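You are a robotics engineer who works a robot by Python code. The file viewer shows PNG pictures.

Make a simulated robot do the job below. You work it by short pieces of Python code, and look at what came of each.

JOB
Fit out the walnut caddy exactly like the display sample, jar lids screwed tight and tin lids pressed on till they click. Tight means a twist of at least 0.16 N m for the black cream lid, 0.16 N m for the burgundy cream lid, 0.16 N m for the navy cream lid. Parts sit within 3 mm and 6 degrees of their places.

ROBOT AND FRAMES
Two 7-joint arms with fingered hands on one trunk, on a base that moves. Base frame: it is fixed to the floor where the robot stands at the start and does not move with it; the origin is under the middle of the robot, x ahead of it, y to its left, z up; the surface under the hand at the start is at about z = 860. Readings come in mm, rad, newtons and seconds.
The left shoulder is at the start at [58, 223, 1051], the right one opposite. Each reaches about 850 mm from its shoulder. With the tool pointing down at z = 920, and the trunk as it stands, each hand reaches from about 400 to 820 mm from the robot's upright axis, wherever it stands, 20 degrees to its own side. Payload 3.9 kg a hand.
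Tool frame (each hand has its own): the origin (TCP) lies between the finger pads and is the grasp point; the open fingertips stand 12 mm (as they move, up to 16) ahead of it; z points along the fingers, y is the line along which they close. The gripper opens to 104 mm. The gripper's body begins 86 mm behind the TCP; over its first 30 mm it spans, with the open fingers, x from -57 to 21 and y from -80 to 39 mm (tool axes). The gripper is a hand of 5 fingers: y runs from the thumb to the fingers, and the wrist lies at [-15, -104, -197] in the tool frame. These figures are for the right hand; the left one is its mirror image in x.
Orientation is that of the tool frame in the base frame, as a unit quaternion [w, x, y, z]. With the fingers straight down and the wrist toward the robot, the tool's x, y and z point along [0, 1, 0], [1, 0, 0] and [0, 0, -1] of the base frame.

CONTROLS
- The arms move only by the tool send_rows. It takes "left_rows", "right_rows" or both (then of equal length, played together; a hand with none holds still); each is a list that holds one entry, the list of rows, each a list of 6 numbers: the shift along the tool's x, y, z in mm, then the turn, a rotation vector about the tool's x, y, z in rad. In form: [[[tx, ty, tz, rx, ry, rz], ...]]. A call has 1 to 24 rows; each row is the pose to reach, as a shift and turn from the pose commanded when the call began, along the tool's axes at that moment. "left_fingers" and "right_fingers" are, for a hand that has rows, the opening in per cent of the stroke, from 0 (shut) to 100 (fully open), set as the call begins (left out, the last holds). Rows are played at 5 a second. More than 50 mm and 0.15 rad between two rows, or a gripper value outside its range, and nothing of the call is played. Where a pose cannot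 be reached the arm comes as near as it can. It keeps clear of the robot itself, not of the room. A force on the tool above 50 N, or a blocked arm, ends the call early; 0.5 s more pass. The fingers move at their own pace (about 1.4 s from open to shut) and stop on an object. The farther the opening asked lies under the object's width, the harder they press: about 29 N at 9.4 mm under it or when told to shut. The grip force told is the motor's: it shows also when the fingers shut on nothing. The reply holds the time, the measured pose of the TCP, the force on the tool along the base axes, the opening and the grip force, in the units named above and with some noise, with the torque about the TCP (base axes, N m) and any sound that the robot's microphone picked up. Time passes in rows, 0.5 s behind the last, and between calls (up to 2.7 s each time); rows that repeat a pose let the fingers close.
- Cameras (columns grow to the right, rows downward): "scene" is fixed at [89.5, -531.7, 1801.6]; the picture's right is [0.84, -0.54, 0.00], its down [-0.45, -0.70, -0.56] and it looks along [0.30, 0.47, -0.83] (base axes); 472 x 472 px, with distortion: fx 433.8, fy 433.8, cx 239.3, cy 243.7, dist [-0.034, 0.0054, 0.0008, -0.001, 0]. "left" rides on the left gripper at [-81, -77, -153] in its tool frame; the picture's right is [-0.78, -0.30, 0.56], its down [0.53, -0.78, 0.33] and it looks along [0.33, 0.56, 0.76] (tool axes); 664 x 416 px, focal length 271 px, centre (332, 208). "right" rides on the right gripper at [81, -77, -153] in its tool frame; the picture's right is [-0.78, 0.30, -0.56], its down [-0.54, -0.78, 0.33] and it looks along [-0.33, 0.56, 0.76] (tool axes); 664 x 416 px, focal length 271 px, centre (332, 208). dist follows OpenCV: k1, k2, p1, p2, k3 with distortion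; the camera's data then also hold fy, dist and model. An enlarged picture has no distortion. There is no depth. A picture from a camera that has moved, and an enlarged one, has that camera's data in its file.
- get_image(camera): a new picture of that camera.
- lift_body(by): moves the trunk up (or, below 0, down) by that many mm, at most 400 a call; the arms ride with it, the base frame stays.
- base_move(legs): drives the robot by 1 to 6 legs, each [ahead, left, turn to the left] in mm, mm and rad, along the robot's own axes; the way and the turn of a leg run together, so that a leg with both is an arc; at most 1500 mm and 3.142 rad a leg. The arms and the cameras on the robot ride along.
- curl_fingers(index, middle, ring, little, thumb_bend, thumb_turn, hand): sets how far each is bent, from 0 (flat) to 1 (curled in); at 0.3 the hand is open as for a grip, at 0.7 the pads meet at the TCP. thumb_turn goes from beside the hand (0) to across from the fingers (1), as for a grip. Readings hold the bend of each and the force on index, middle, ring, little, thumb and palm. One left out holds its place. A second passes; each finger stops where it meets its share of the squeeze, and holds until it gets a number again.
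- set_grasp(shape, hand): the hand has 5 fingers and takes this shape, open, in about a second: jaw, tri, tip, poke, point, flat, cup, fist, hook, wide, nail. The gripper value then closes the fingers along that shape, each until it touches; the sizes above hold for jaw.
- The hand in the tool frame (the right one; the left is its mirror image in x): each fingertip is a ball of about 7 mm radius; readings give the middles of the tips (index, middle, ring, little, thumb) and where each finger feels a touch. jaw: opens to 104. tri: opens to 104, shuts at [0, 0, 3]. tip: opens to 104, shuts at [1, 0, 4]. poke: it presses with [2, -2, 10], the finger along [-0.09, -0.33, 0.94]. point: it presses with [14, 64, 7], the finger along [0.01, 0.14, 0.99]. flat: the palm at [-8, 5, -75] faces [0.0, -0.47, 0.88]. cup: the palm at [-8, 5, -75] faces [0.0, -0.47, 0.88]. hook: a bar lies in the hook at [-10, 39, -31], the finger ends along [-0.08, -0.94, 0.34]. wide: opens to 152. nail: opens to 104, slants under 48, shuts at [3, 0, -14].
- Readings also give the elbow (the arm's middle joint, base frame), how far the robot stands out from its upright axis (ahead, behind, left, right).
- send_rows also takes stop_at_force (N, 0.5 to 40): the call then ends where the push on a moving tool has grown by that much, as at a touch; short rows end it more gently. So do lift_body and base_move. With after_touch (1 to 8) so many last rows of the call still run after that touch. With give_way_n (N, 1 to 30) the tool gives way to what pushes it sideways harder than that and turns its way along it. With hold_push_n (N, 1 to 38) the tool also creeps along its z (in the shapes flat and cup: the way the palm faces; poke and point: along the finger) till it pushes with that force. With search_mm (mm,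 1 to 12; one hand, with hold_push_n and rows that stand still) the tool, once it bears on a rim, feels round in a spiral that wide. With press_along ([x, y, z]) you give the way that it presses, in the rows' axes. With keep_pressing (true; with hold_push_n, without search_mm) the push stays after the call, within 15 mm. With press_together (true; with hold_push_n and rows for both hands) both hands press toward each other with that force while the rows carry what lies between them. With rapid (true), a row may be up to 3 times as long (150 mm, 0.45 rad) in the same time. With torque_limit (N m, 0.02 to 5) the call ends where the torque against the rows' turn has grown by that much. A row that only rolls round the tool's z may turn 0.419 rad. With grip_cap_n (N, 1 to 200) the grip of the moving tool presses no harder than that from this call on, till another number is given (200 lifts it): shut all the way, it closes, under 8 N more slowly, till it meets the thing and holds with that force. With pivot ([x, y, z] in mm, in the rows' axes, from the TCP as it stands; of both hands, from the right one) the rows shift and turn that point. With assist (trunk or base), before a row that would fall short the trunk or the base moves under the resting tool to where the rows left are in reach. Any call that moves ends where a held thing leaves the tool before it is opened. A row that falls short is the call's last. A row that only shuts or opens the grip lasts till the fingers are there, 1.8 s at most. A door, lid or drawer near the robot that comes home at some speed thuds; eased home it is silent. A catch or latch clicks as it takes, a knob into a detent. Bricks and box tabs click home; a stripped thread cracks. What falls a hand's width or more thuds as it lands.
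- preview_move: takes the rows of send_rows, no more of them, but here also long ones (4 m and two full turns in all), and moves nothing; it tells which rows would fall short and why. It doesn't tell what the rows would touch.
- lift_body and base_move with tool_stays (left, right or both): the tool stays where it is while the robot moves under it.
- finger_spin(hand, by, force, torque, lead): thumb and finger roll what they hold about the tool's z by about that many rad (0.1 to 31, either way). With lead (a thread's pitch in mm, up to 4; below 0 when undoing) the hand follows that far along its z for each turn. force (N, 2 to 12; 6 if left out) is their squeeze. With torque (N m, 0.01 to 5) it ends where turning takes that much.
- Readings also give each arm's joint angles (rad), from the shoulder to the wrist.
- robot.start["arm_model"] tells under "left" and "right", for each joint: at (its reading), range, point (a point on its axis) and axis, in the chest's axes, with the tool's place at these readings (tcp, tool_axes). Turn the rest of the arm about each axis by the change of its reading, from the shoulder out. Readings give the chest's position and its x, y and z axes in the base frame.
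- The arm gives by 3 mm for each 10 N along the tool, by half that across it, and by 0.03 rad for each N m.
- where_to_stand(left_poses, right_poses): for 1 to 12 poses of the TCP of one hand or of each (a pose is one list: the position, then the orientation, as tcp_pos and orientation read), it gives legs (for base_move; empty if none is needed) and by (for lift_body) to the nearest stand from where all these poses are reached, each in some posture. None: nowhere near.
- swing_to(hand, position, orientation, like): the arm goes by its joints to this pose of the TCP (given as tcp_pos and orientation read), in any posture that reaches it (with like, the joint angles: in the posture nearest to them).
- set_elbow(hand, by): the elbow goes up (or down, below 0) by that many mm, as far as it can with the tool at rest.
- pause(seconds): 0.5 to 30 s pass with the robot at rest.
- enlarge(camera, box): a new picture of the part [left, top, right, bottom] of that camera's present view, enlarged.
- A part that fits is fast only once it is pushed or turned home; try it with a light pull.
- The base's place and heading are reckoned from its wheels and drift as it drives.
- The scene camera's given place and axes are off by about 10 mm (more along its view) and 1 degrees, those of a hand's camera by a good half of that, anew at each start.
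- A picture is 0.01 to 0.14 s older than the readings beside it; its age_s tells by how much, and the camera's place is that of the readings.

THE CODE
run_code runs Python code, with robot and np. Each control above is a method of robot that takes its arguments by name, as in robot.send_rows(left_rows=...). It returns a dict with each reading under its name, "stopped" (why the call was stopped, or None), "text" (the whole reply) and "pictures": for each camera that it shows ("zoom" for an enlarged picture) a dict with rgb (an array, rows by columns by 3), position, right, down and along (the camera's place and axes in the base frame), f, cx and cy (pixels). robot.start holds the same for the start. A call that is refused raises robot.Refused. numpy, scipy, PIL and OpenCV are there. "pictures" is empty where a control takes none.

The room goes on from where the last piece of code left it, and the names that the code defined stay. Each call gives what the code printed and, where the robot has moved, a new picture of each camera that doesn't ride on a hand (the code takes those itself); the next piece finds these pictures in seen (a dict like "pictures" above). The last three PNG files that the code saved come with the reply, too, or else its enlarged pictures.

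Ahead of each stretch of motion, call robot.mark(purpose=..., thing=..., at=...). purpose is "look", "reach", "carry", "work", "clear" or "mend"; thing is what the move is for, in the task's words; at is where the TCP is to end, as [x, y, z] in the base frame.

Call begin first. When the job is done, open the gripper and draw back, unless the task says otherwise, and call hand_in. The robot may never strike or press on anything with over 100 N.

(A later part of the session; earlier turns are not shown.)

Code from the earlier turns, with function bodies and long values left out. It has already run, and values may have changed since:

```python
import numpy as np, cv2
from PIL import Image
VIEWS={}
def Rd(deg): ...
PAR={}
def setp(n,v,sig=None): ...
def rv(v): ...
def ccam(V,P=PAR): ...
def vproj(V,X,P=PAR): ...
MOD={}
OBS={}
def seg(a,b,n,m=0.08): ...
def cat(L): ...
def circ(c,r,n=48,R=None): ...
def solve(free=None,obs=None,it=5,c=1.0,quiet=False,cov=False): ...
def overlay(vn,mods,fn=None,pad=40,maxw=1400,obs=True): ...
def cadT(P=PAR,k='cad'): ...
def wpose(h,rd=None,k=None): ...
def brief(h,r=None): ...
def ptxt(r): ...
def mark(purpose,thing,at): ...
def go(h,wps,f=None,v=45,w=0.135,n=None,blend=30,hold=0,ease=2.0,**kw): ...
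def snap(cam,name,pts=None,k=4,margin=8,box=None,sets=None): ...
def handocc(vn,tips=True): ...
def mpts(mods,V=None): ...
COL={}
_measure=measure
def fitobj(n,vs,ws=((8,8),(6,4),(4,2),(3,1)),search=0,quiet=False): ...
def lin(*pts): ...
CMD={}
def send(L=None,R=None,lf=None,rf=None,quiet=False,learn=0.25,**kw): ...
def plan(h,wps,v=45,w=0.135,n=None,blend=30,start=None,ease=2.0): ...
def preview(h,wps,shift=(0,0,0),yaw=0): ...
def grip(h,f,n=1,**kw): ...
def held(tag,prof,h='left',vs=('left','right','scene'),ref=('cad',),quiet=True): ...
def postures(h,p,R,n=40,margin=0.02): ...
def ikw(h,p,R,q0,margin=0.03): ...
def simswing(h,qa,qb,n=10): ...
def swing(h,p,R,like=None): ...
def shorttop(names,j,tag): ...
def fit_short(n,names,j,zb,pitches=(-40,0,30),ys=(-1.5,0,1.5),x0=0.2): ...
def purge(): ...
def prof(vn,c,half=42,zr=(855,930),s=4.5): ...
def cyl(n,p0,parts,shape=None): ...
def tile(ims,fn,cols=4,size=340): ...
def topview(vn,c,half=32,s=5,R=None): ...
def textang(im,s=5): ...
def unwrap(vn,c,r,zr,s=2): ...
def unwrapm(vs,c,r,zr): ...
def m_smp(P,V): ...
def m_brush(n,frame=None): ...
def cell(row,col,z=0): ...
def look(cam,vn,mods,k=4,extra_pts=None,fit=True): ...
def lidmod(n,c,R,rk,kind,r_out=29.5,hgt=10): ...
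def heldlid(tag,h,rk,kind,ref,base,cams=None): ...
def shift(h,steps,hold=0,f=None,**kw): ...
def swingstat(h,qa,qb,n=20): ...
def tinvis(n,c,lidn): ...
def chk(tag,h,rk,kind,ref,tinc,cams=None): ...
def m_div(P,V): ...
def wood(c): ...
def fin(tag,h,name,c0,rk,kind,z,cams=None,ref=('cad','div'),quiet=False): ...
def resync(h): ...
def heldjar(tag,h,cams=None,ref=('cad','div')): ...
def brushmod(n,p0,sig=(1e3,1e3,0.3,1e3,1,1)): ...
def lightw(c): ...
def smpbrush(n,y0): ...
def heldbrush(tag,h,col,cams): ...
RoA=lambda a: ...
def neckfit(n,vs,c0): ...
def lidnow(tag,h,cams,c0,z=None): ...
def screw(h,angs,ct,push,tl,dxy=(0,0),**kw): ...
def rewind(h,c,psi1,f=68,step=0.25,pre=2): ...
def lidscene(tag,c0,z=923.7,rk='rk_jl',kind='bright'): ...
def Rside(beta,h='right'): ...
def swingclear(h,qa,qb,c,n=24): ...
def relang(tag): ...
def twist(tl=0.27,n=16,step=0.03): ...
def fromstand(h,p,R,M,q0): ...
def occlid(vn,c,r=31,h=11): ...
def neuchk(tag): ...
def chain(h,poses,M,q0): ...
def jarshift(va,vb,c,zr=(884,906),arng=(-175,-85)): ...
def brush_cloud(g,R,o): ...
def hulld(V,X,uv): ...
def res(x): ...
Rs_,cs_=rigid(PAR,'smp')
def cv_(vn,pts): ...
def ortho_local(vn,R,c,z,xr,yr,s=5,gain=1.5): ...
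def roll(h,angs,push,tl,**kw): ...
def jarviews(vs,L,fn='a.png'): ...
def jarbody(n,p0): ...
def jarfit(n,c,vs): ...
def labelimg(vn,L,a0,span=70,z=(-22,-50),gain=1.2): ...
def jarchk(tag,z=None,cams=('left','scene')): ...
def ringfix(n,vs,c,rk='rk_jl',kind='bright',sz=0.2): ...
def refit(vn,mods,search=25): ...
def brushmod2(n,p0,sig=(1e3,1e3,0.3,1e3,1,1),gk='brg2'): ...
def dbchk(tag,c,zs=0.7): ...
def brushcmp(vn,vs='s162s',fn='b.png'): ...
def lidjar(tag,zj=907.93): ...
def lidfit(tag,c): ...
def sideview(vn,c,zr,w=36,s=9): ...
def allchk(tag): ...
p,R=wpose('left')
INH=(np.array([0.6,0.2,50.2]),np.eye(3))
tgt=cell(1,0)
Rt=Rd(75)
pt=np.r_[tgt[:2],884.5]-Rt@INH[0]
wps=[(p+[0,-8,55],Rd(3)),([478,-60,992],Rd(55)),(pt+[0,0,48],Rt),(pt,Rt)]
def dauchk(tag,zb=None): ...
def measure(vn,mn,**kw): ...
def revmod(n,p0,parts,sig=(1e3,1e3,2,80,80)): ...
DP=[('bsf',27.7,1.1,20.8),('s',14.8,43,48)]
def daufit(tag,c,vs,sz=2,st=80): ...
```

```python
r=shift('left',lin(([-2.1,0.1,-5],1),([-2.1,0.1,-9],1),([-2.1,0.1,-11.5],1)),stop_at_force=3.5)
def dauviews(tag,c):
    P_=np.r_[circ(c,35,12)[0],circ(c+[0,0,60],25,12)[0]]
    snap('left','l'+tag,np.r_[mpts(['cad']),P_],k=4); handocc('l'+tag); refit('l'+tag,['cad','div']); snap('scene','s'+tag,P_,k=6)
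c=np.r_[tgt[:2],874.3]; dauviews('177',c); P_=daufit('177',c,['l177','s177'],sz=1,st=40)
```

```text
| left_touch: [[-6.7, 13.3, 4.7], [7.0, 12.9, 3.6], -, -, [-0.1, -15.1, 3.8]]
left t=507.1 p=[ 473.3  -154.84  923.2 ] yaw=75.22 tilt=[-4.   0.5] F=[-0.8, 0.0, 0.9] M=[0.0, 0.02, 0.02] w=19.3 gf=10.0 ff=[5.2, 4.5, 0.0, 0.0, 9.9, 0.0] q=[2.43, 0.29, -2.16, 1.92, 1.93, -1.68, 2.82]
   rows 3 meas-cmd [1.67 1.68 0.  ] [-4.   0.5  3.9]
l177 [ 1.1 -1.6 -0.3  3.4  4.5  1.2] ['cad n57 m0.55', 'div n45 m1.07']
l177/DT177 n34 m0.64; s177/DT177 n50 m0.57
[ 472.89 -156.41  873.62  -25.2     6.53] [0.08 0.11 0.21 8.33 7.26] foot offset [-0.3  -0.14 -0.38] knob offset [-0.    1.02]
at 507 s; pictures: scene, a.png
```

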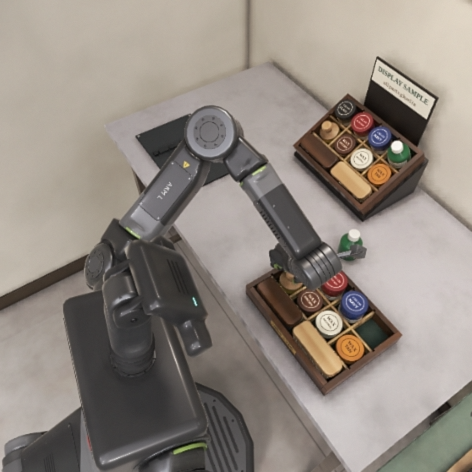

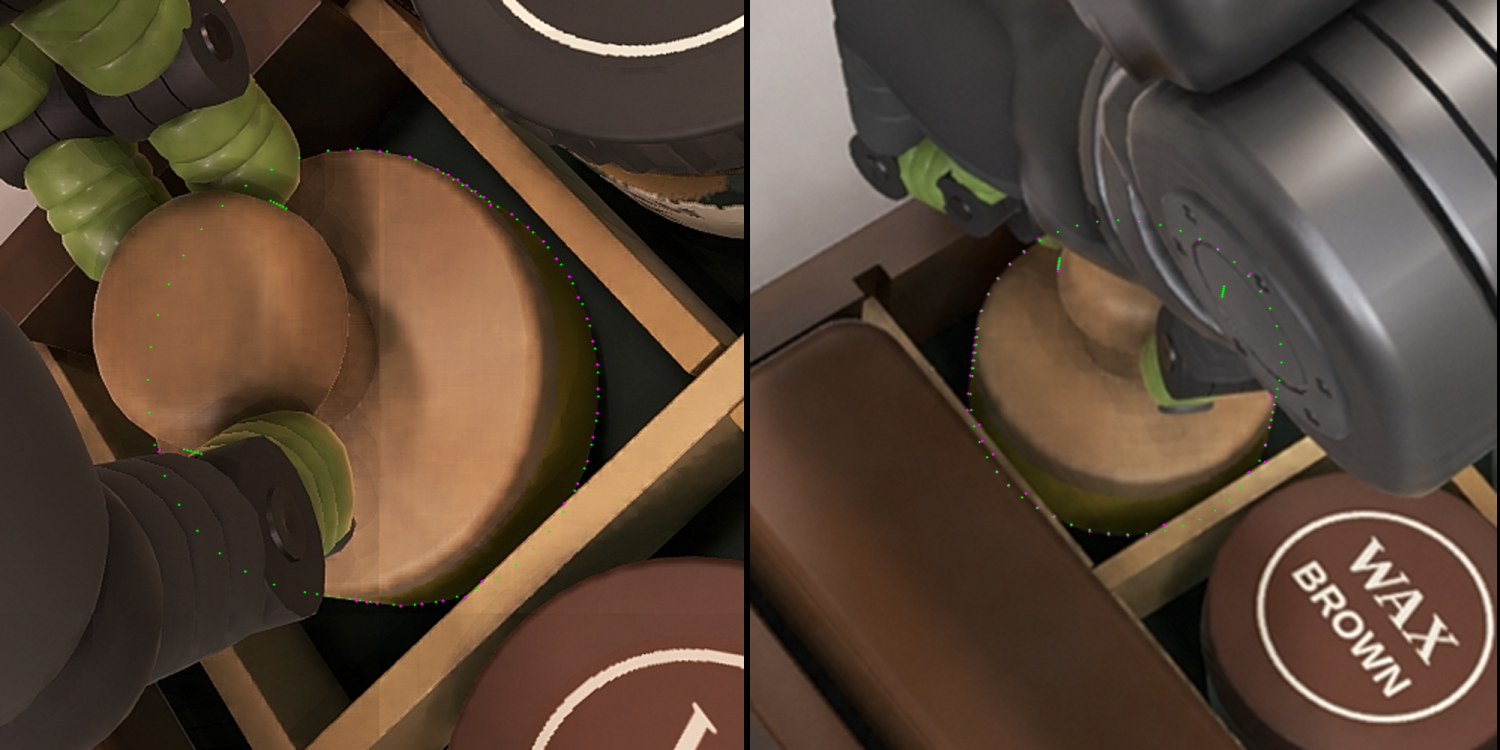

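```python
p,R=wpose('left')
mark('clear','dauber',p+[0,0,30])
r=shift('left',lin(([0,0,0],1),([0,0,0.3],1),([0,0,2],1),([0,0,14],1),([1,0,30],1)),f=50)
cBo=np.r_[658.45,-156.47,860.3]; Rg=Rd(62); gp=np.r_[cBo[:2],0]-Rg@np.array([0,-0.5,0])+[0,0,937.5]
mark('reach','bottle',gp)
wps=[([500,-156,978],Rd(73)),(gp+[0,0,42],Rg),(gp,Rg)]
print(ptxt(preview('left',wps)))
r=go('left',wps,v=36,blend=25,learn=0)
```

```text
left t=510.0 p=[ 474.09 -155.74  954.3 ] yaw=75.22 tilt=[-4.   0.5] F=[-0.3, 0.3, 0.5] M=[-0.01, -0.03, 0.01] w=51.2 gf=0.0 ff=[0.1, 0.1, 0.0, 0.0, 0.0, 0.1] q=[2.48, 0.3, -2.13, 1.9, 1.97, -1.74, 2.77]
   rows 5 meas-cmd [1.47 0.78 1.1 ] [-4.   0.5  3.9]
every row is in reach
left t=512.3 p=[ 659.4  -154.14  937.1 ] yaw=62.16 tilt=[-0.5 -1.9] F=[0.0, 0.4, -0.2] M=[0.0, -0.02, 0.02] w=51.8 gf=0.3 ff=[0.0, 0.0, 0.1, 0.0, 0.1, 0.0] q=[2.26, 0.23, -2.22, 1.28, 1.66, -1.61, 2.12]
   rows 9 meas-cmd [ 0.71  1.89 -0.4 ] [-0.5 -1.9  2.8]
at 512 s; pictures: scene
```

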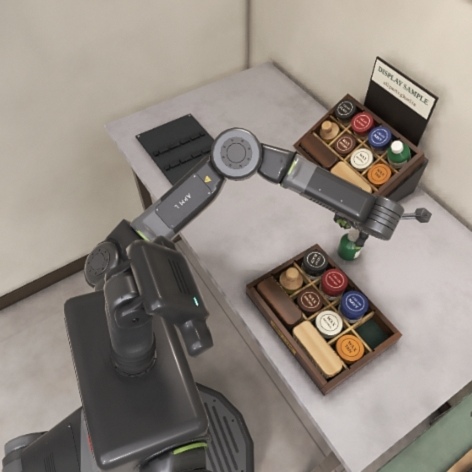

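```python
c=np.r_[tgt[:2],874]; snap('scene','s178',np.r_[circ(c,35,12)[0],circ(c+[0,0,60],25,12)[0]],k=6)
n='DT178'; revmod(n,np.r_[c,0,0],[('sf',27.7,8,20.8),('s',14.8,43,48)],sig=(1e3,1e3,0.1,1,1)); fitobj(n,['s178'],search=8); print('dauber offset',PAR[n][:2]-tgt[:2])
p,R=wpose('left'); PB=np.r_[circ(cBo,35,12)[0],circ(cBo+[0,0,85],25,12)[0]]
snap('left','l178',PB,k=4); handocc('l178')
BP=[('bs',27.41,1.0,48),('t',13.75,75,82.5)]
revmod('BT178',np.r_[cBo,0,0],BP,sig=(1e3,1e3,0.5,1,1)); fitobj('BT178',['l178'],search=20); print(PAR['BT178'].round(2),'in tool',(R.T@(PAR['BT178'][:3]-p)).round(2),(R.T@(cBo-p)).round(2))
tile([overlay('s178',[n],pad=80),overlay('l178',['BT178'],pad=120)],'a.png',cols=2,size=750)
def unw(vn,c,Rj,a0,r=27.4,z=(52,2),span=90,gain=1.3):
    V=VIEWS[vn]; A,Z=np.meshgrid(np.radians(np.arange(a0-span,a0+span,0.125)),np.arange(z[0],z[1],-0.25)); X=np.stack([r*np.cos(A),r*np.sin(A),Z],-1)@Rj.T+c; uv=vproj(V,X).astype(np.float32)
    im=np.clip(cv2.remap(V['rgb'],uv[...,0],uv[...,1],cv2.INTER_CUBIC).astype(float)*gain,0,255).astype(np.uint8)
    for a_ in range(a0-span,a0+span,10): cv2.line(im,((a_-a0+span)*8,0),((a_-a0+span)*8,10),(255,255,0)); cv2.putText(im,str(a_),((a_-a0+span)*8+2,22),0,0.4,(255,255,0))
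    return im
cS=cs_+Rs_@[64,-103.45,-29.8]; snap('scene','s178s',np.r_[circ(cS,40,12)[0],circ(cS+Rs_[:,2]*85,25,12)[0]],k=6)
Image.fromarray(np.concatenate([unw('l178',PAR['BT178'][:3],np.eye(3),-50),unw('s178s',cS,Rs_,200)],0)).save('b.png')
```

```text
s178/DT178 n43 m0.18
dauber offset [-1.28   0.064]
l178/BT178 n65 m0.67
[ 657.83 -155.04  861.24    0.62   -0.23] in tool [ 1.12 -1.57 75.86] [-0.1  -2.54 76.8 ]
at 512 s; pictures: a.png, b.png
```

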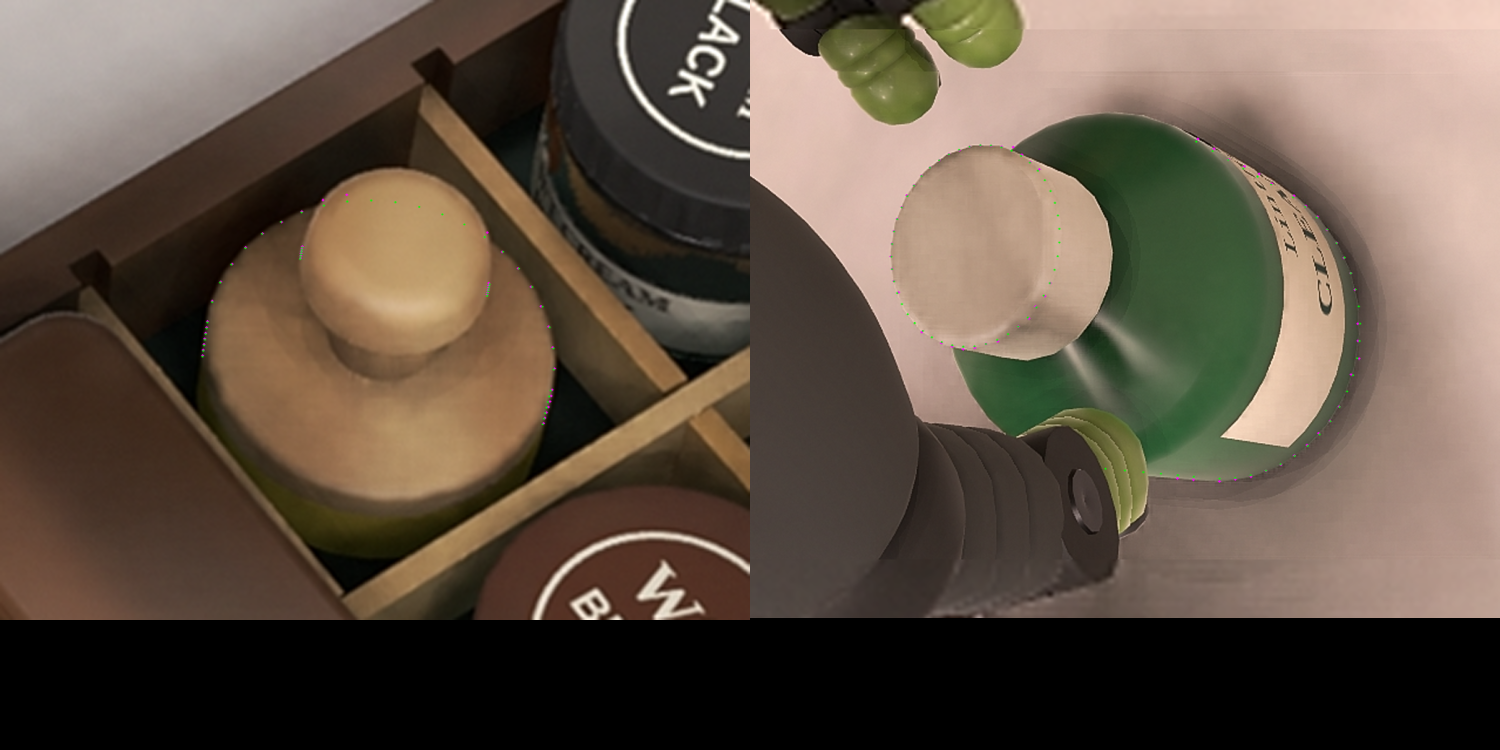

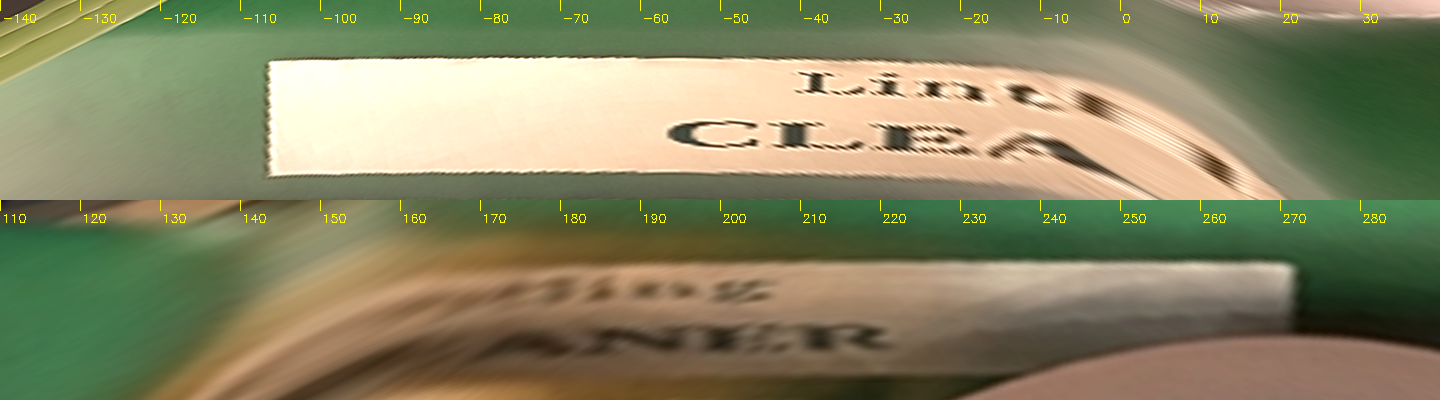

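```python
r=shift('left',lin(([-0.7,-0.8,0],1)),hold=4,f=0,grip_cap_n=13)
if sum(r['left_finger forces'])<15: r=grip('left',0,2,learn=0)
p,R=wpose('left')
snap('left','l179',PB,k=4); handocc('l179')
revmod('BT179',np.r_[cBo,0,0],BP,sig=(1e3,1e3,0.5,20,20)); fitobj('BT179',['l179'],search=20); print(PAR['BT179'].round(2),'in tool',(R.T@(PAR['BT179'][:3]-p)).round(2))
tile([overlay('l179',['BT179'],pad=120)],'a.png',cols=1,size=750)
```

```text
| left_touch: [[-5.4, 10.9, 3.9], [6.2, 10.8, 5.1], -, -, [0.1, -15.5, 4.2]]
left t=513.7 p=[ 659.   -155.24  937.2 ] yaw=62.16 tilt=[-0.5 -1.9] F=[0.2, -0.2, 0.9] M=[0.0, -0.03, -0.02] w=18.4 gf=10.0 ff=[0.8, 1.0, 0.1, 0.1, 1.5, 0.0] q=[2.26, 0.23, -2.22, 1.28, 1.66, -1.61, 2.12]
   rows 5 meas-cmd [ 1.01  1.59 -0.3 ] [-0.5 -1.9  2.8]
  | left_touch: [[-6.5, 10.8, 3.5], [7.2, 11.0, 4.0], -, -, [1.1, -14.9, 2.7]]
left t=515.2 p=[ 659.   -155.34  936.8 ] yaw=62.16 tilt=[-0.5 -1.9] F=[-0.5, 0.6, -0.2] M=[-0.03, 0.0, 0.02] w=18.5 gf=12.8 ff=[5.7, 5.1, 0.0, 0.1, 11.4, 0.0] q=[2.26, 0.23, -2.22, 1.29, 1.66, -1.61, 2.12]
   rows 2 meas-cmd [ 1.01  1.49 -0.7 ] [-0.5 -1.9  2.8]
l179/BT179 n39 m0.93
[ 657.62 -154.2   860.66   10.01    2.74] in tool [ 1.9   0.33 76.14]
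at 515 s; pictures: scene, a.png
```

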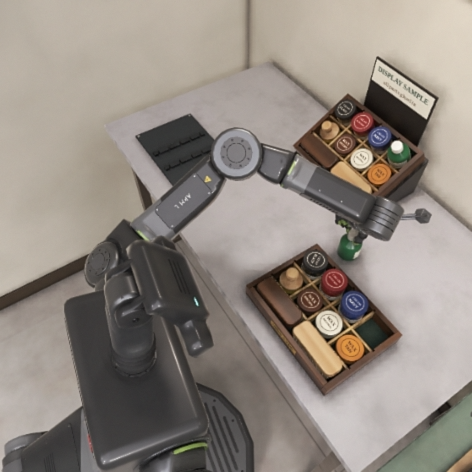

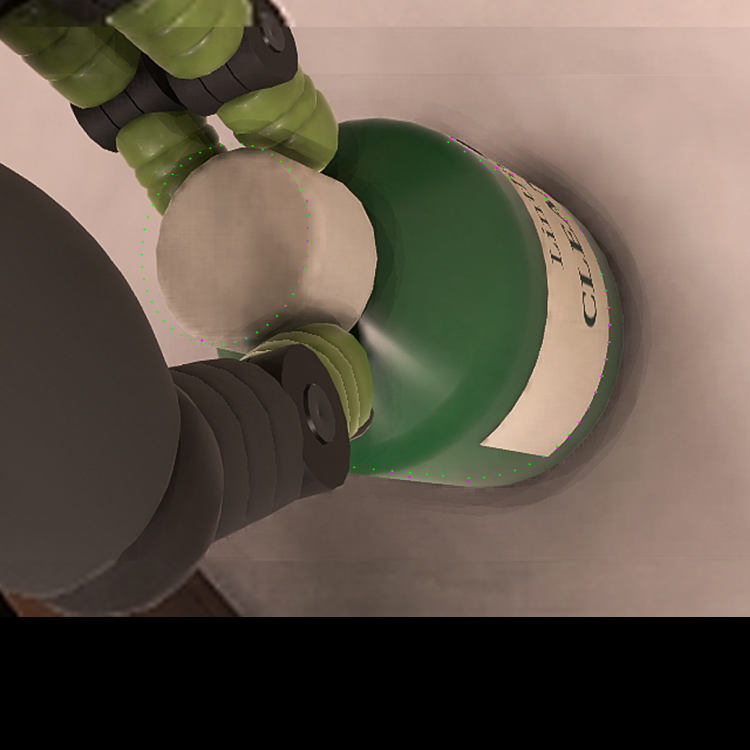

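```python
p,R=wpose('left'); INH=(np.array([0.3,-1.3,76.5]),np.eye(3)); tgt=cell(0,3)
Rt=Rd(-100.5); pt=np.r_[tgt[:2],909]-Rt@INH[0]
mark('carry','bottle',pt-[0,0,35])
wps=[(p+[0,-5,55],Rd(45)),([630,-270,1018],Rd(-25)),(pt+[0,0,30],Rd(-95)),(pt,Rt)]
print(ptxt(preview('left',wps)),len(plan('left',wps,v=30,w=0.14)))
r=go('left',wps,v=30,w=0.14,blend=25,learn=0)
BP=[('bs',27.41,1.5,48),('t',13.75,75,82.5)]
def botchk(tag,c,sz=1.5,st=50,search=20):
    P_=np.r_[circ(c,36,12)[0],circ(c+[0,0,85],25,12)[0]]; p,R=wpose('left')
    snap('left','l'+tag,np.r_[mpts(['cad']),P_],k=4); handocc('l'+tag); refit('l'+tag,['cad','div']); snap('scene','s'+tag,P_,k=6)
    n='BT'+tag; vs=['l'+tag,'s'+tag]; revmod(n,np.r_[c,0,0],BP,sig=(1e3,1e3,sz,st,st)); sd=fitobj(n,vs,ws=((14,8),(10,5),(6,3),(4,2),(3,1)),search=search); B=PAR[n]; Rj=rv([B[3]/1000,B[4]/1000,0])
    print(B.round(2),sd[n].round(2),'foot offset',(B[:3]-np.r_[tgt[:2],874]).round(2),'cap offset',(B[:2]+75*Rj[:2,2]-tgt[:2]).round(2),'in tool',(R.T@(B[:3]-p)).round(2))
    tile([overlay(v,[n],pad=100) for v in vs],'a.png',cols=2,size=750)
    Image.fromarray(unw('s'+tag,B[:3],Rj,200)).save('b.png'); return B
p,R=wpose('left'); B=botchk('180',p+R@INH[0])
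```

```text
every row is in reach 23
  | left_touch: [[-6.1, 10.0, 3.5], [7.7, 10.6, 4.0], -, -, [0.7, -14.3, 3.5]]
left t=520.2 p=[ 544.03 -361.97  984.7 ] yaw=-100.40 tilt=[-0.2 -2. ] F=[0.0, 0.2, -0.6] M=[0.0, 0.0, -0.02] w=18.3 gf=13.0 ff=[7.4, 5.6, 0.0, 0.0, 12.6, 0.0] q=[1.95, 0.29, -1.52, 1.27, 2.1, -1.2, -0.62]
   rows 23 meas-cmd [-0.67  1.38 -0.8 ] [-0.2 -2.   1.8]
l180 [ 1.8  0.1 -1.  -0.7  0.2  0.8] ['cad n79 m0.37', 'div n73 m0.56']
l180/BT180 n53 m0.58; s180/BT180 n83 m0.58
[ 547.14 -359.49  909.29    0.23  -11.91] [0.07 0.06 0.14 1.06 1.16] foot offset [ 1.91  2.64 35.29] cap offset [1.02 2.63] in tool [ 2.46 -2.99 75.41]
at 520 s; pictures: scene, a.png, b.png
```

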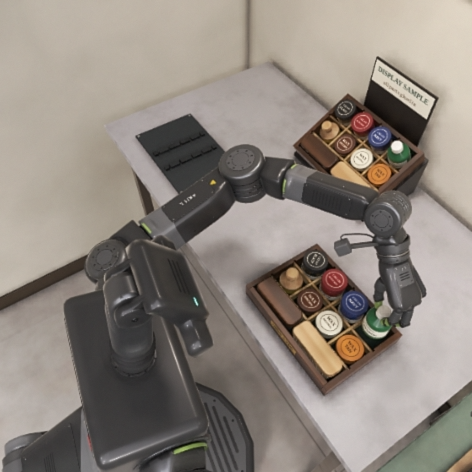

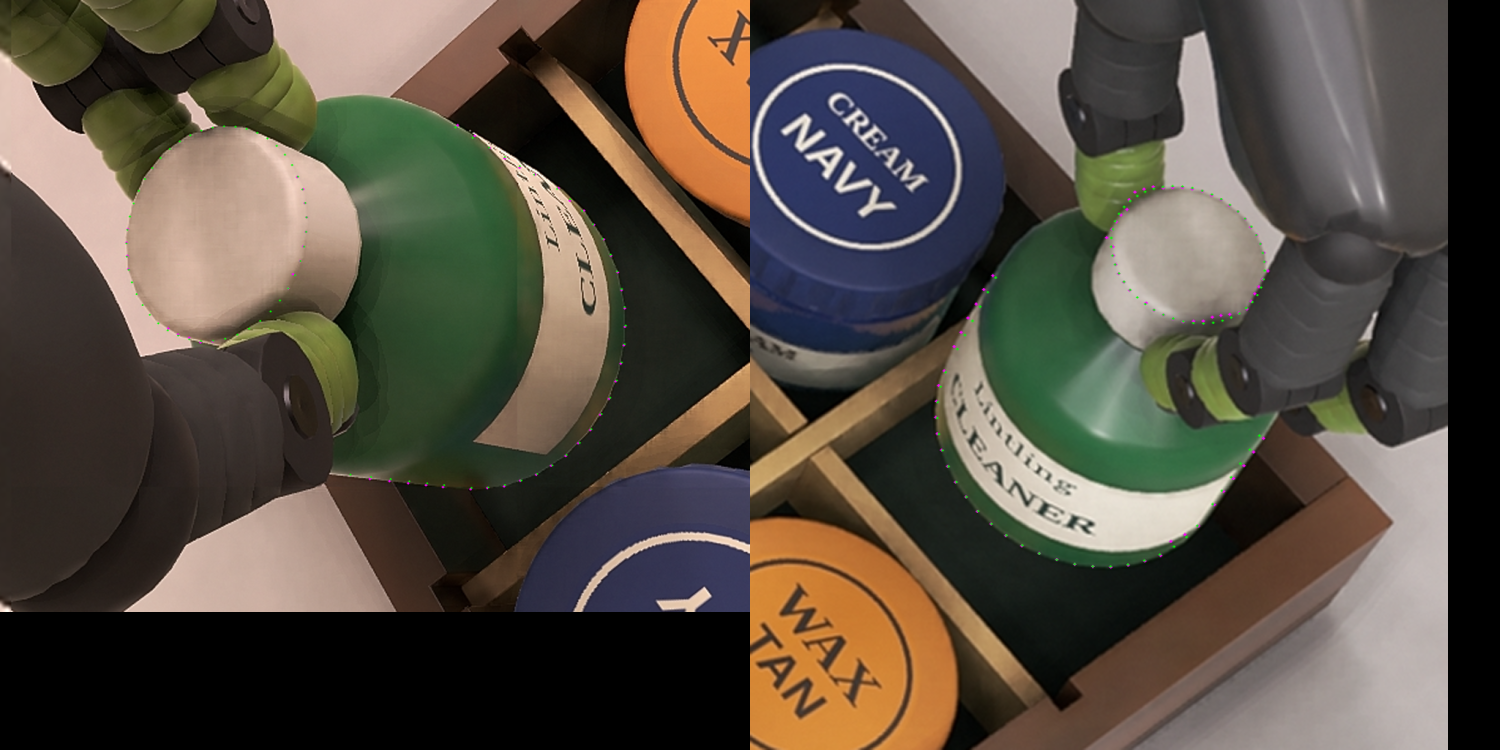

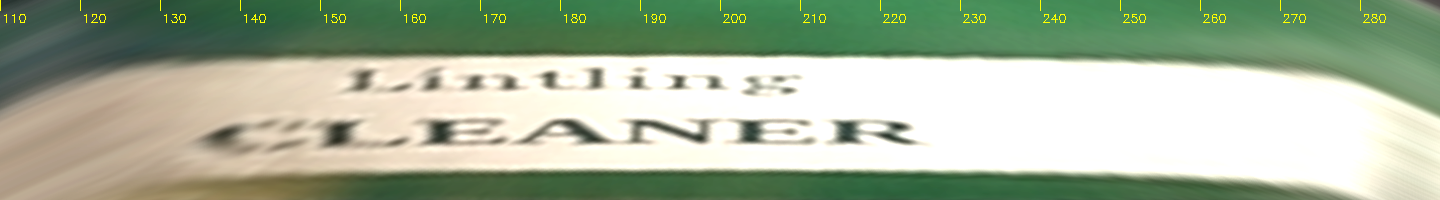

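```python
r=shift('left',lin(([-1.3,-1.9,-5,0,0,-8],1),([-1.5,-2.2,-31,0,0,-12],3),([-1.5,-2.2,-36,0,0,-12],1)),stop_at_force=4)
B=botchk('181',np.r_[tgt[:2],874.3],sz=1,st=25,search=12)
```

```text
| left_touch: [[-5.7, 11.3, 3.9], [8.2, 11.4, 4.4], -, -, [1.4, -15.4, 2.8]]
left t=522.1 p=[ 544.12 -365.67  949.7 ] yaw=-100.74 tilt=[ 2.  -0.2] F=[-0.4, 0.3, -0.7] M=[0.0, 0.05, 0.0] w=18.3 gf=13.3 ff=[7.3, 5.7, 0.0, 0.0, 12.6, 0.0] q=[1.89, 0.3, -1.53, 1.3, 2.06, -1.15, -0.63]
   rows 5 meas-cmd [ 0.92 -0.11  0.2 ] [ 2.  -0.2  7.8]
l181 [ 2.7 -0.3 -0.1 -1.   2.5 -2.8] ['cad n77 m0.33', 'div n65 m0.67']
l181/BT181 n54 m0.60; s181/BT181 n81 m1.18
[ 546.37 -363.75  873.58    2.67  -10.23] [0.07 0.07 0.16 1.07 1.26] foot offset [ 1.15 -1.62 -0.42] cap offset [ 0.38 -1.82] in tool [ 1.87 -2.15 76.13]
at 522 s; pictures: scene, a.png, b.png
```

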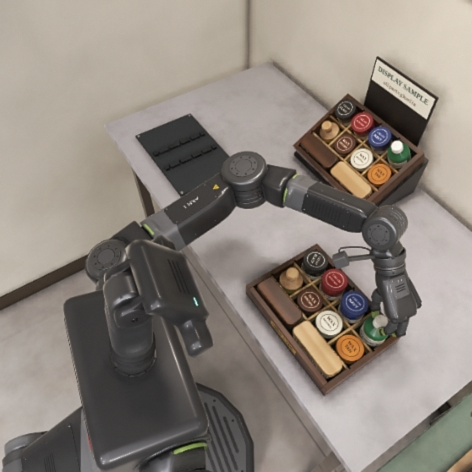

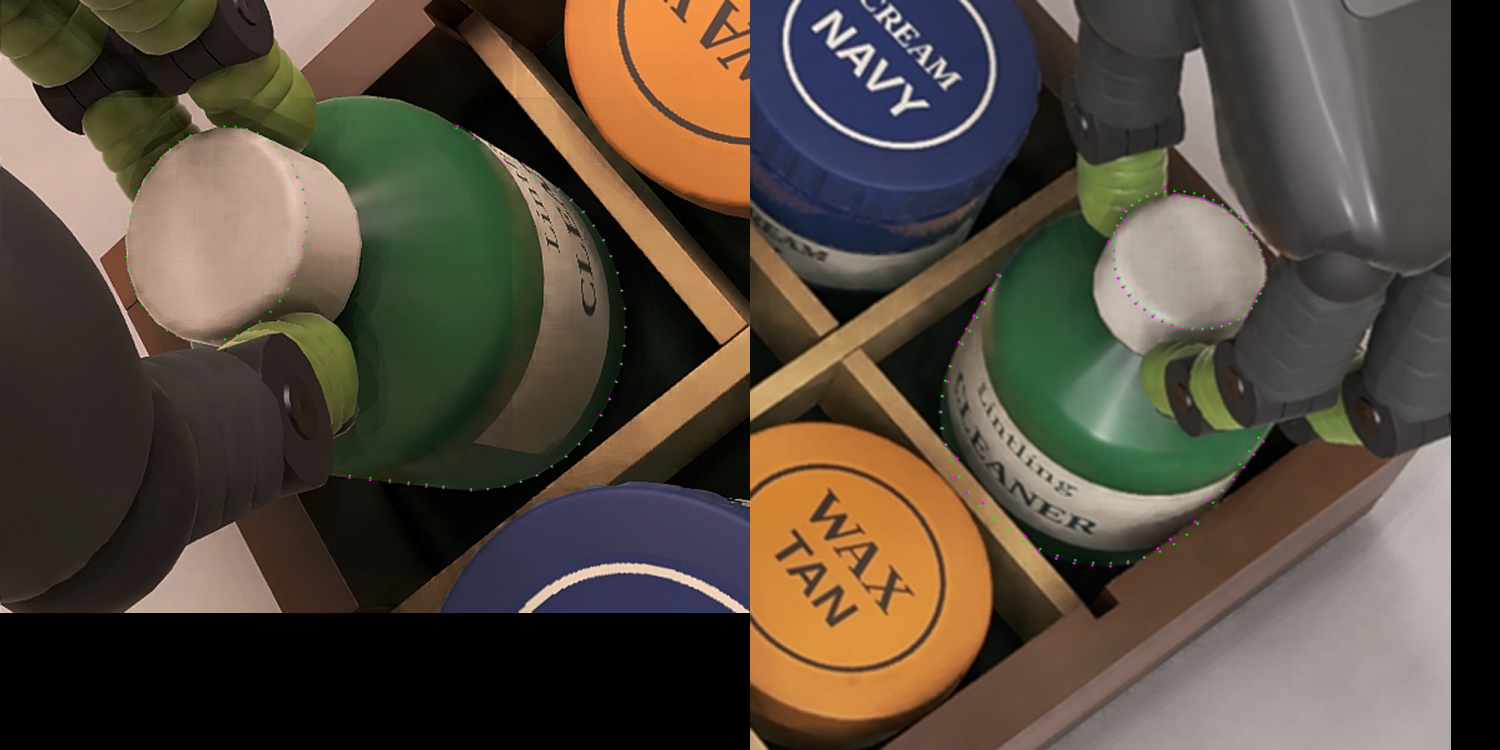

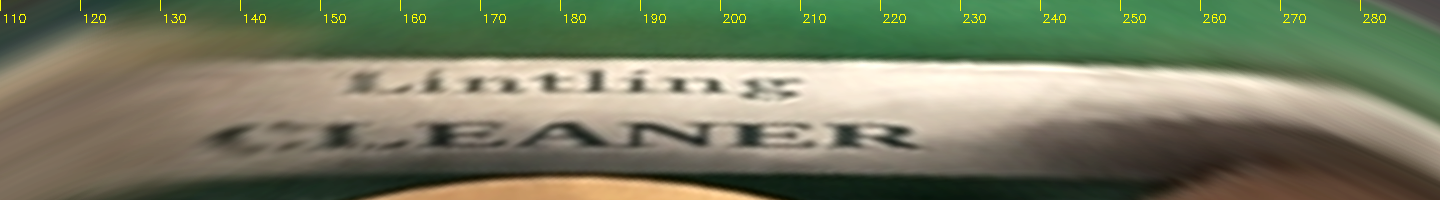

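```python
r=shift('left',lin(([-0.6,0.8,0],1),([-0.6,0.8,-1.0],1)),hold=1)
B=botchk('182',np.r_[tgt[:2],874.0],sz=0.7,st=25,search=12)
```

```text
| left_touch: [[-6.3, 11.0, 4.4], [7.6, 10.8, 4.0], -, -, [0.9, -15.1, 3.0]]
left t=523.1 p=[ 542.62 -363.87  950.1 ] yaw=-100.85 tilt=[0. 0.] F=[0.2, 0.1, 0.0] M=[-0.02, 0.0, 0.0] w=18.5 gf=12.9 ff=[7.5, 5.8, 0.1, 0.1, 12.8, 0.0] q=[1.9, 0.3, -1.55, 1.3, 2.07, -1.14, -0.63]
   rows 3 meas-cmd [0.02 0.89 1.6 ] [0.  0.  5.8]
l182 [ 3.  -0.4  0.1 -1.2  3.  -0.9] ['cad n77 m0.34', 'div n61 m0.66']
l182/BT182 n52 m0.67; s182/BT182 n82 m0.90
[ 545.73 -362.57  873.07    0.29   -8.67] [0.07 0.07 0.16 1.17 1.24] foot offset [ 0.5  -0.44 -0.93] cap offset [-0.15 -0.46] in tool [ 2.81 -1.86 77.03]
at 523 s; pictures: scene, a.png, b.png
```

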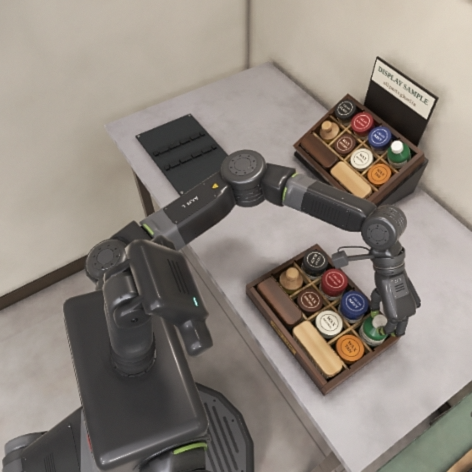

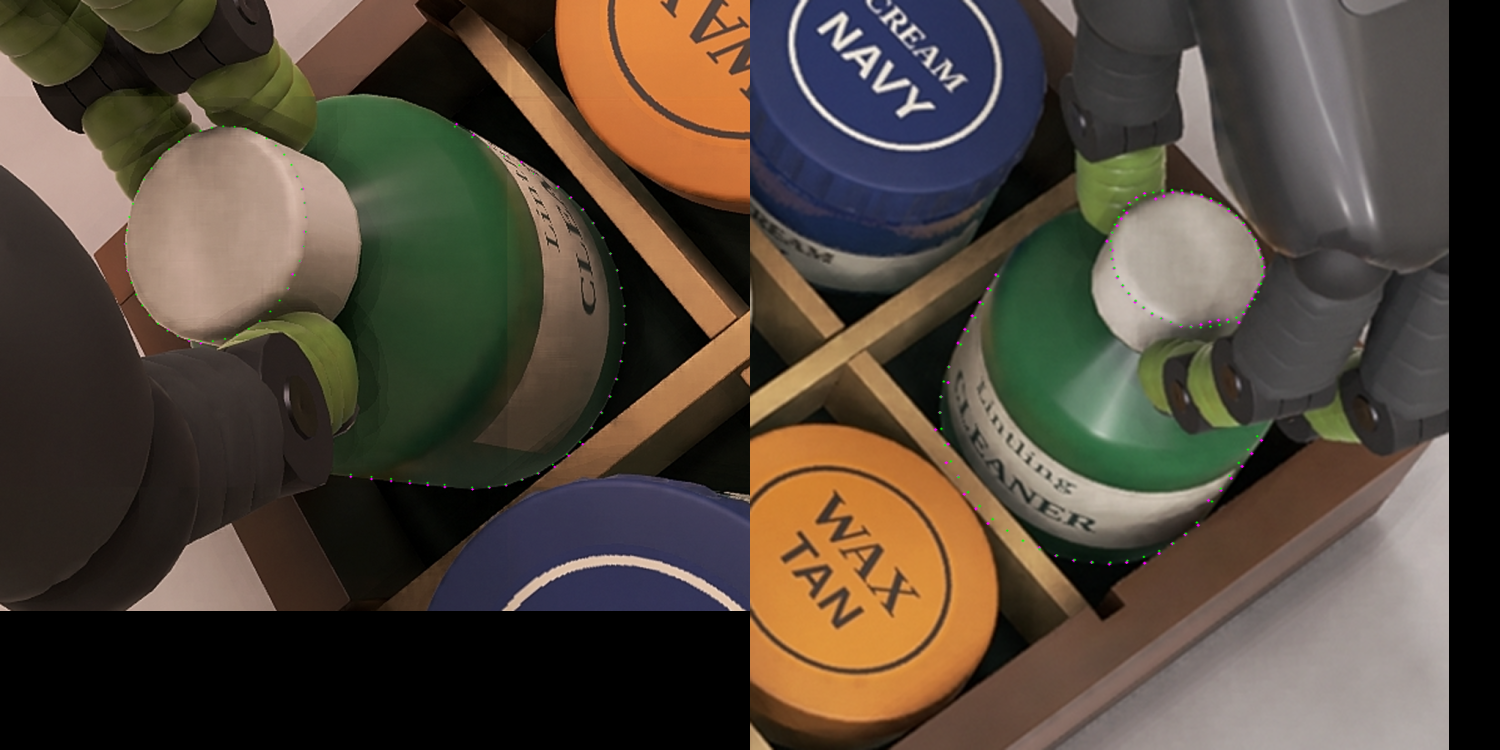

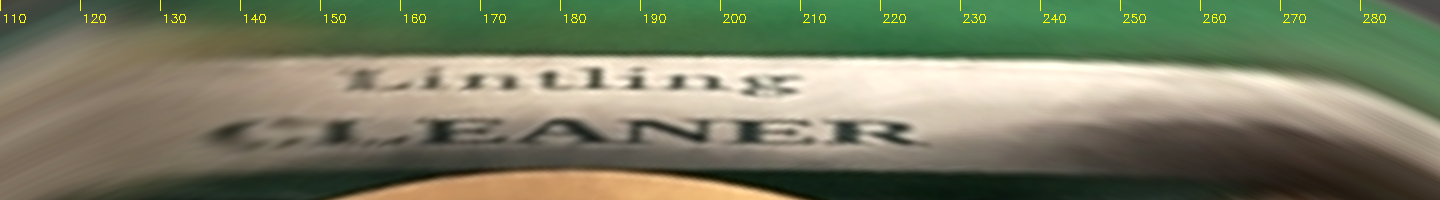

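```python
p,R=wpose('left'); end=np.array([560,-335,1075.])
mark('clear','bottle',end)
wps=[(p+[0,0,45],Rd(-100.8)),(end,Rd(-95))]
print(ptxt(preview('left',wps)))
s=plan('left',wps,v=30,blend=25)
r=send(L=[CMD['left']]*3+s,lf=60,learn=0)
```

```text
every row is in reach
left t=526.7 p=[ 560.92 -334.72 1076.7 ] yaw=-94.77 tilt=[0.2 4. ] F=[0.2, -0.1, 0.7] M=[-0.02, 0.02, -0.01] w=63.3 gf=0.0 ff=[0.1, 0.0, 0.1, 0.1, 0.1, 0.0] q=[2.1, 0.3, -1.48, 1.13, 2.17, -1.35, -0.57]
   rows 10 meas-cmd [0.92 0.28 1.7 ] [0.2 4.  4. ]
at 527 s; pictures: scene
```

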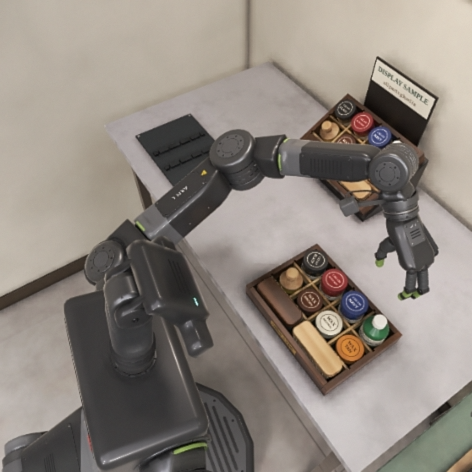

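```python
purge()
vn,ms=allchk('190')
snap('scene','s190',np.r_[mpts(['cad']),[cell(r_,c_,z_) for r_ in(0,1) for c_ in range(4) for z_ in(20,60)],circ(np.r_[cell(0,3)[:2],957],30,8)[0]],k=6)
keep=PAR['cad'].copy()
for w,c_ in((8,4),(4,2),(3,1)):
    measure('s190','cad',w=w,search=10 if w==8 else 0); solve(free=['cad'],obs=[('s190','cad')],c=c_,quiet=True)
print('caddy',PAR['cad'].round(2),keep.round(2)); PAR['cad']=keep
snap('left','l190',np.r_[mpts(['cad']),[cell(r_,c_,z_) for r_ in(0,1) for c_ in range(4) for z_ in(20,60)]],k=4); handocc('l190'); refit('l190',['cad','div'])
for nm,c0,parts in(('dauber',cell(1,0),[('sf',27.7,8,20.8),('s',14.8,43,48)]),('bottle',cell(0,3),[('s',27.41,20,48),('t',13.75,75,82.5)])):
    for vs in(['s190'],['l190'],['s190','l190']):
        n='E'+nm; revmod(n,np.r_[c0[:2],874,0,0],parts,sig=(1e3,1e3,0.1,1,1))
        try:
            fitobj(n,vs,search=8,quiet=True); print(nm,vs,(PAR[n][:2]-c0[:2]).round(2),[len(OBS[(v,n)]['idx']) for v in vs if (v,n) in OBS])
        except Exception as e: print(nm,vs,'not seen')
# two-view heights of the lids
for nm,(r_,c_),z,rk,kind in(('black',(0,0),923.7,'rk_jl','bright'),('burg',(0,1),923.7,'rk_jl','bright'),('navy',(0,2),923.7,'rk_jl','bright'),('brown',(1,1),899.6,'rk_tl','bright'),('neutral',(1,2),899.6,'rk_tl','dark'),('tan',(1,3),899.6,'rk_tl','dark')):
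    c0=cell(r_,c_); n='Z'+nm; lidmod(n,np.r_[c0[:2],z],None,rk,kind); fitobj(n,['s190','l190'],search=12,quiet=True)
    print(nm,(PAR[n][:3]-np.r_[c0[:2],z]).round(2),'tilt',PAR[n][3:].round(0),[len(OBS[(v,n)]['idx']) for v in('s190','l190') if (v,n) in OBS])
V=VIEWS['s190']; uv=vproj(V,np.r_[mpts(['cad']),[cell(0,3,60)]]); a=(uv.min(0)-60).astype(int); b=(uv.max(0)+60).astype(int)
Image.fromarray(V['rgb'][a[1]:b[1],a[0]:b[0]]).save('a.png')
Image.fromarray(overlay('l190',['cad'],pad=60)).save('b.png')
```

```text
black offset [-0.33 -0.53] n 60 res 0.03 text 118.5
burg offset [1.14 1.05] n 60 res 0.04 text 0.0
navy offset [0.4  0.09] n 60 res 0.02 text 0.0
brown offset [ 0.41 -0.01] n 60 res 0.02 text 178.5
neutral offset [0.18 1.27] n 60 res 0.03 text 0.0
tan offset [-0.31 -0.19] n 60 res 0.04 text 107.0
caddy [ 479.64 -259.69   15.09  903.97] [ 479.72 -259.63   14.69  903.82]
l190 [ 1.2 -0.2 -0.8 -1.  -0.2 -6.8] ['cad n118 m0.51', 'div n105 m0.48']
dauber ['s190'] [-1.29  0.13] [43]
dauber ['l190'] not seen
dauber ['s190', 'l190'] [-1.29  0.13] [43]
bottle ['s190'] [-0.94 -1.16] [59]
bottle ['l190'] [-0.23  0.05] [57]
bottle ['s190', 'l190'] [-0.66 -0.82] [59, 60]
black [-0.08 -0.32 -0.48] tilt [-0.  0.] [60]
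burg [ 1.29  1.07 -0.18] tilt [-2. -6.] [60, 43]
navy [ 0.62  0.05 -0.18] tilt [-5. -2.] [60, 60]
brown [ 0.59  0.1  -0.34] tilt [4. 2.] [60, 60]
neutral [ 0.44  1.25 -0.36] tilt [-10. -10.] [60, 60]
tan [-0.03 -0.21 -0.4 ] tilt [ 2. -3.] [60, 60]
at 527 s; pictures: a.png, b.png
```

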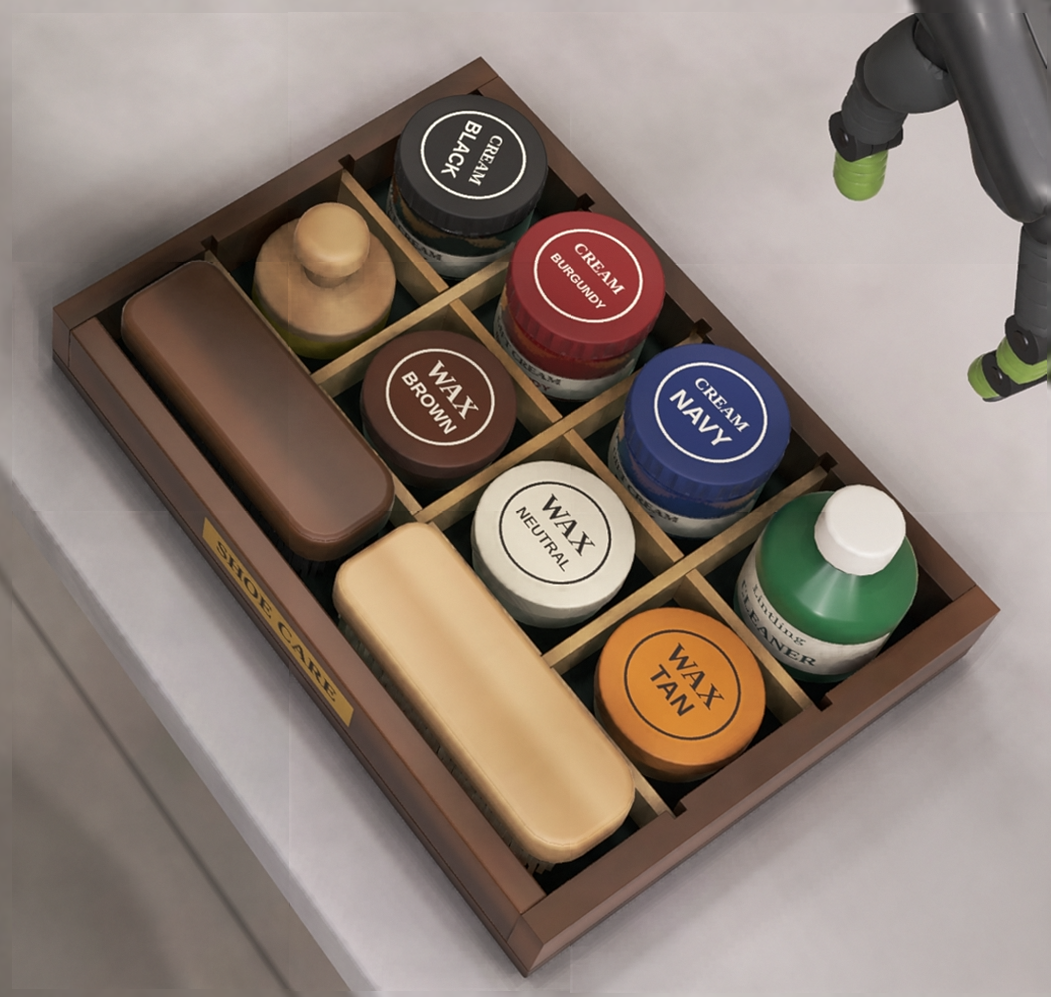

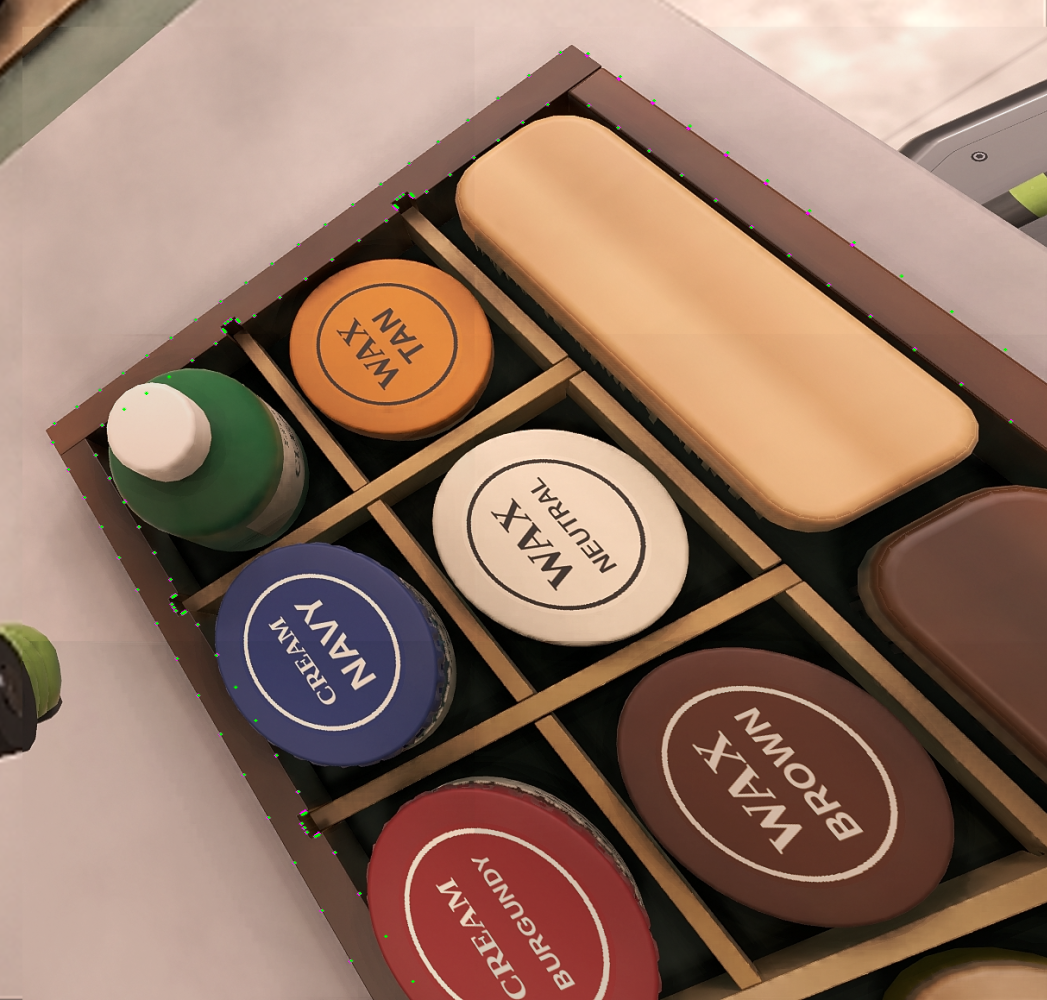

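```python
Rc,cc=cadT()
rows_=[ortho_local('s190',Rc,cc,19.9,(30,98),(-140,140),gain=1.2),ortho_local('s190',Rc,cc,-4.2,(-39,29),(-140,140),gain=1.1),ortho_local('s190',Rc,cc,9,(-100,-38),(-140,140),gain=1.2)]
im=rows_[2]
for y in(131.5,2.5,-2.5,-131.5): u=int((140-y)*5); cv2.line(im,(u,0),(u,im.shape[0]),(0,255,255),1)
for x in(-46,-92): v=int((-38-x)*5); cv2.line(im,(0,v),(im.shape[1],v),(0,255,255),1)
Image.fromarray(np.concatenate(rows_,0)).save('a.png')
Image.fromarray(np.concatenate([labelimg('s190',np.r_[PAR['A'+k+'190'][:3],0,0],200,gain=1.6) for k in('black','burg','navy')],0)).save('b.png')
brief('left'); brief('right')
```

```text
left t=526.7 p=[ 560.92 -334.72 1076.7 ] yaw=-94.77 tilt=[0.2 4. ] F=[0.2, -0.1, 0.7] M=[-0.02, 0.02, -0.01] w=63.3 gf=0.0 ff=[0.1, 0.0, 0.1, 0.1, 0.1, 0.0] q=[2.1, 0.3, -1.48, 1.13, 2.17, -1.35, -0.57]
right t=526.7 p=[ 539.28 -624.46 1059.  ] yaw=-32.34 tilt=[1337.4 -838.9] F=[-0.2, -0.1, 0.1] M=[-0.01, 0.01, -0.02] w=76.3 gf=0.0 ff=[0.1, 0.1, 0.1, 0.0, 0.0, 0.0] q=[2.23, 1.44, -2.15, 1.86, 0.68, 0.18, 2.5]
at 527 s; pictures: a.png, b.png
```

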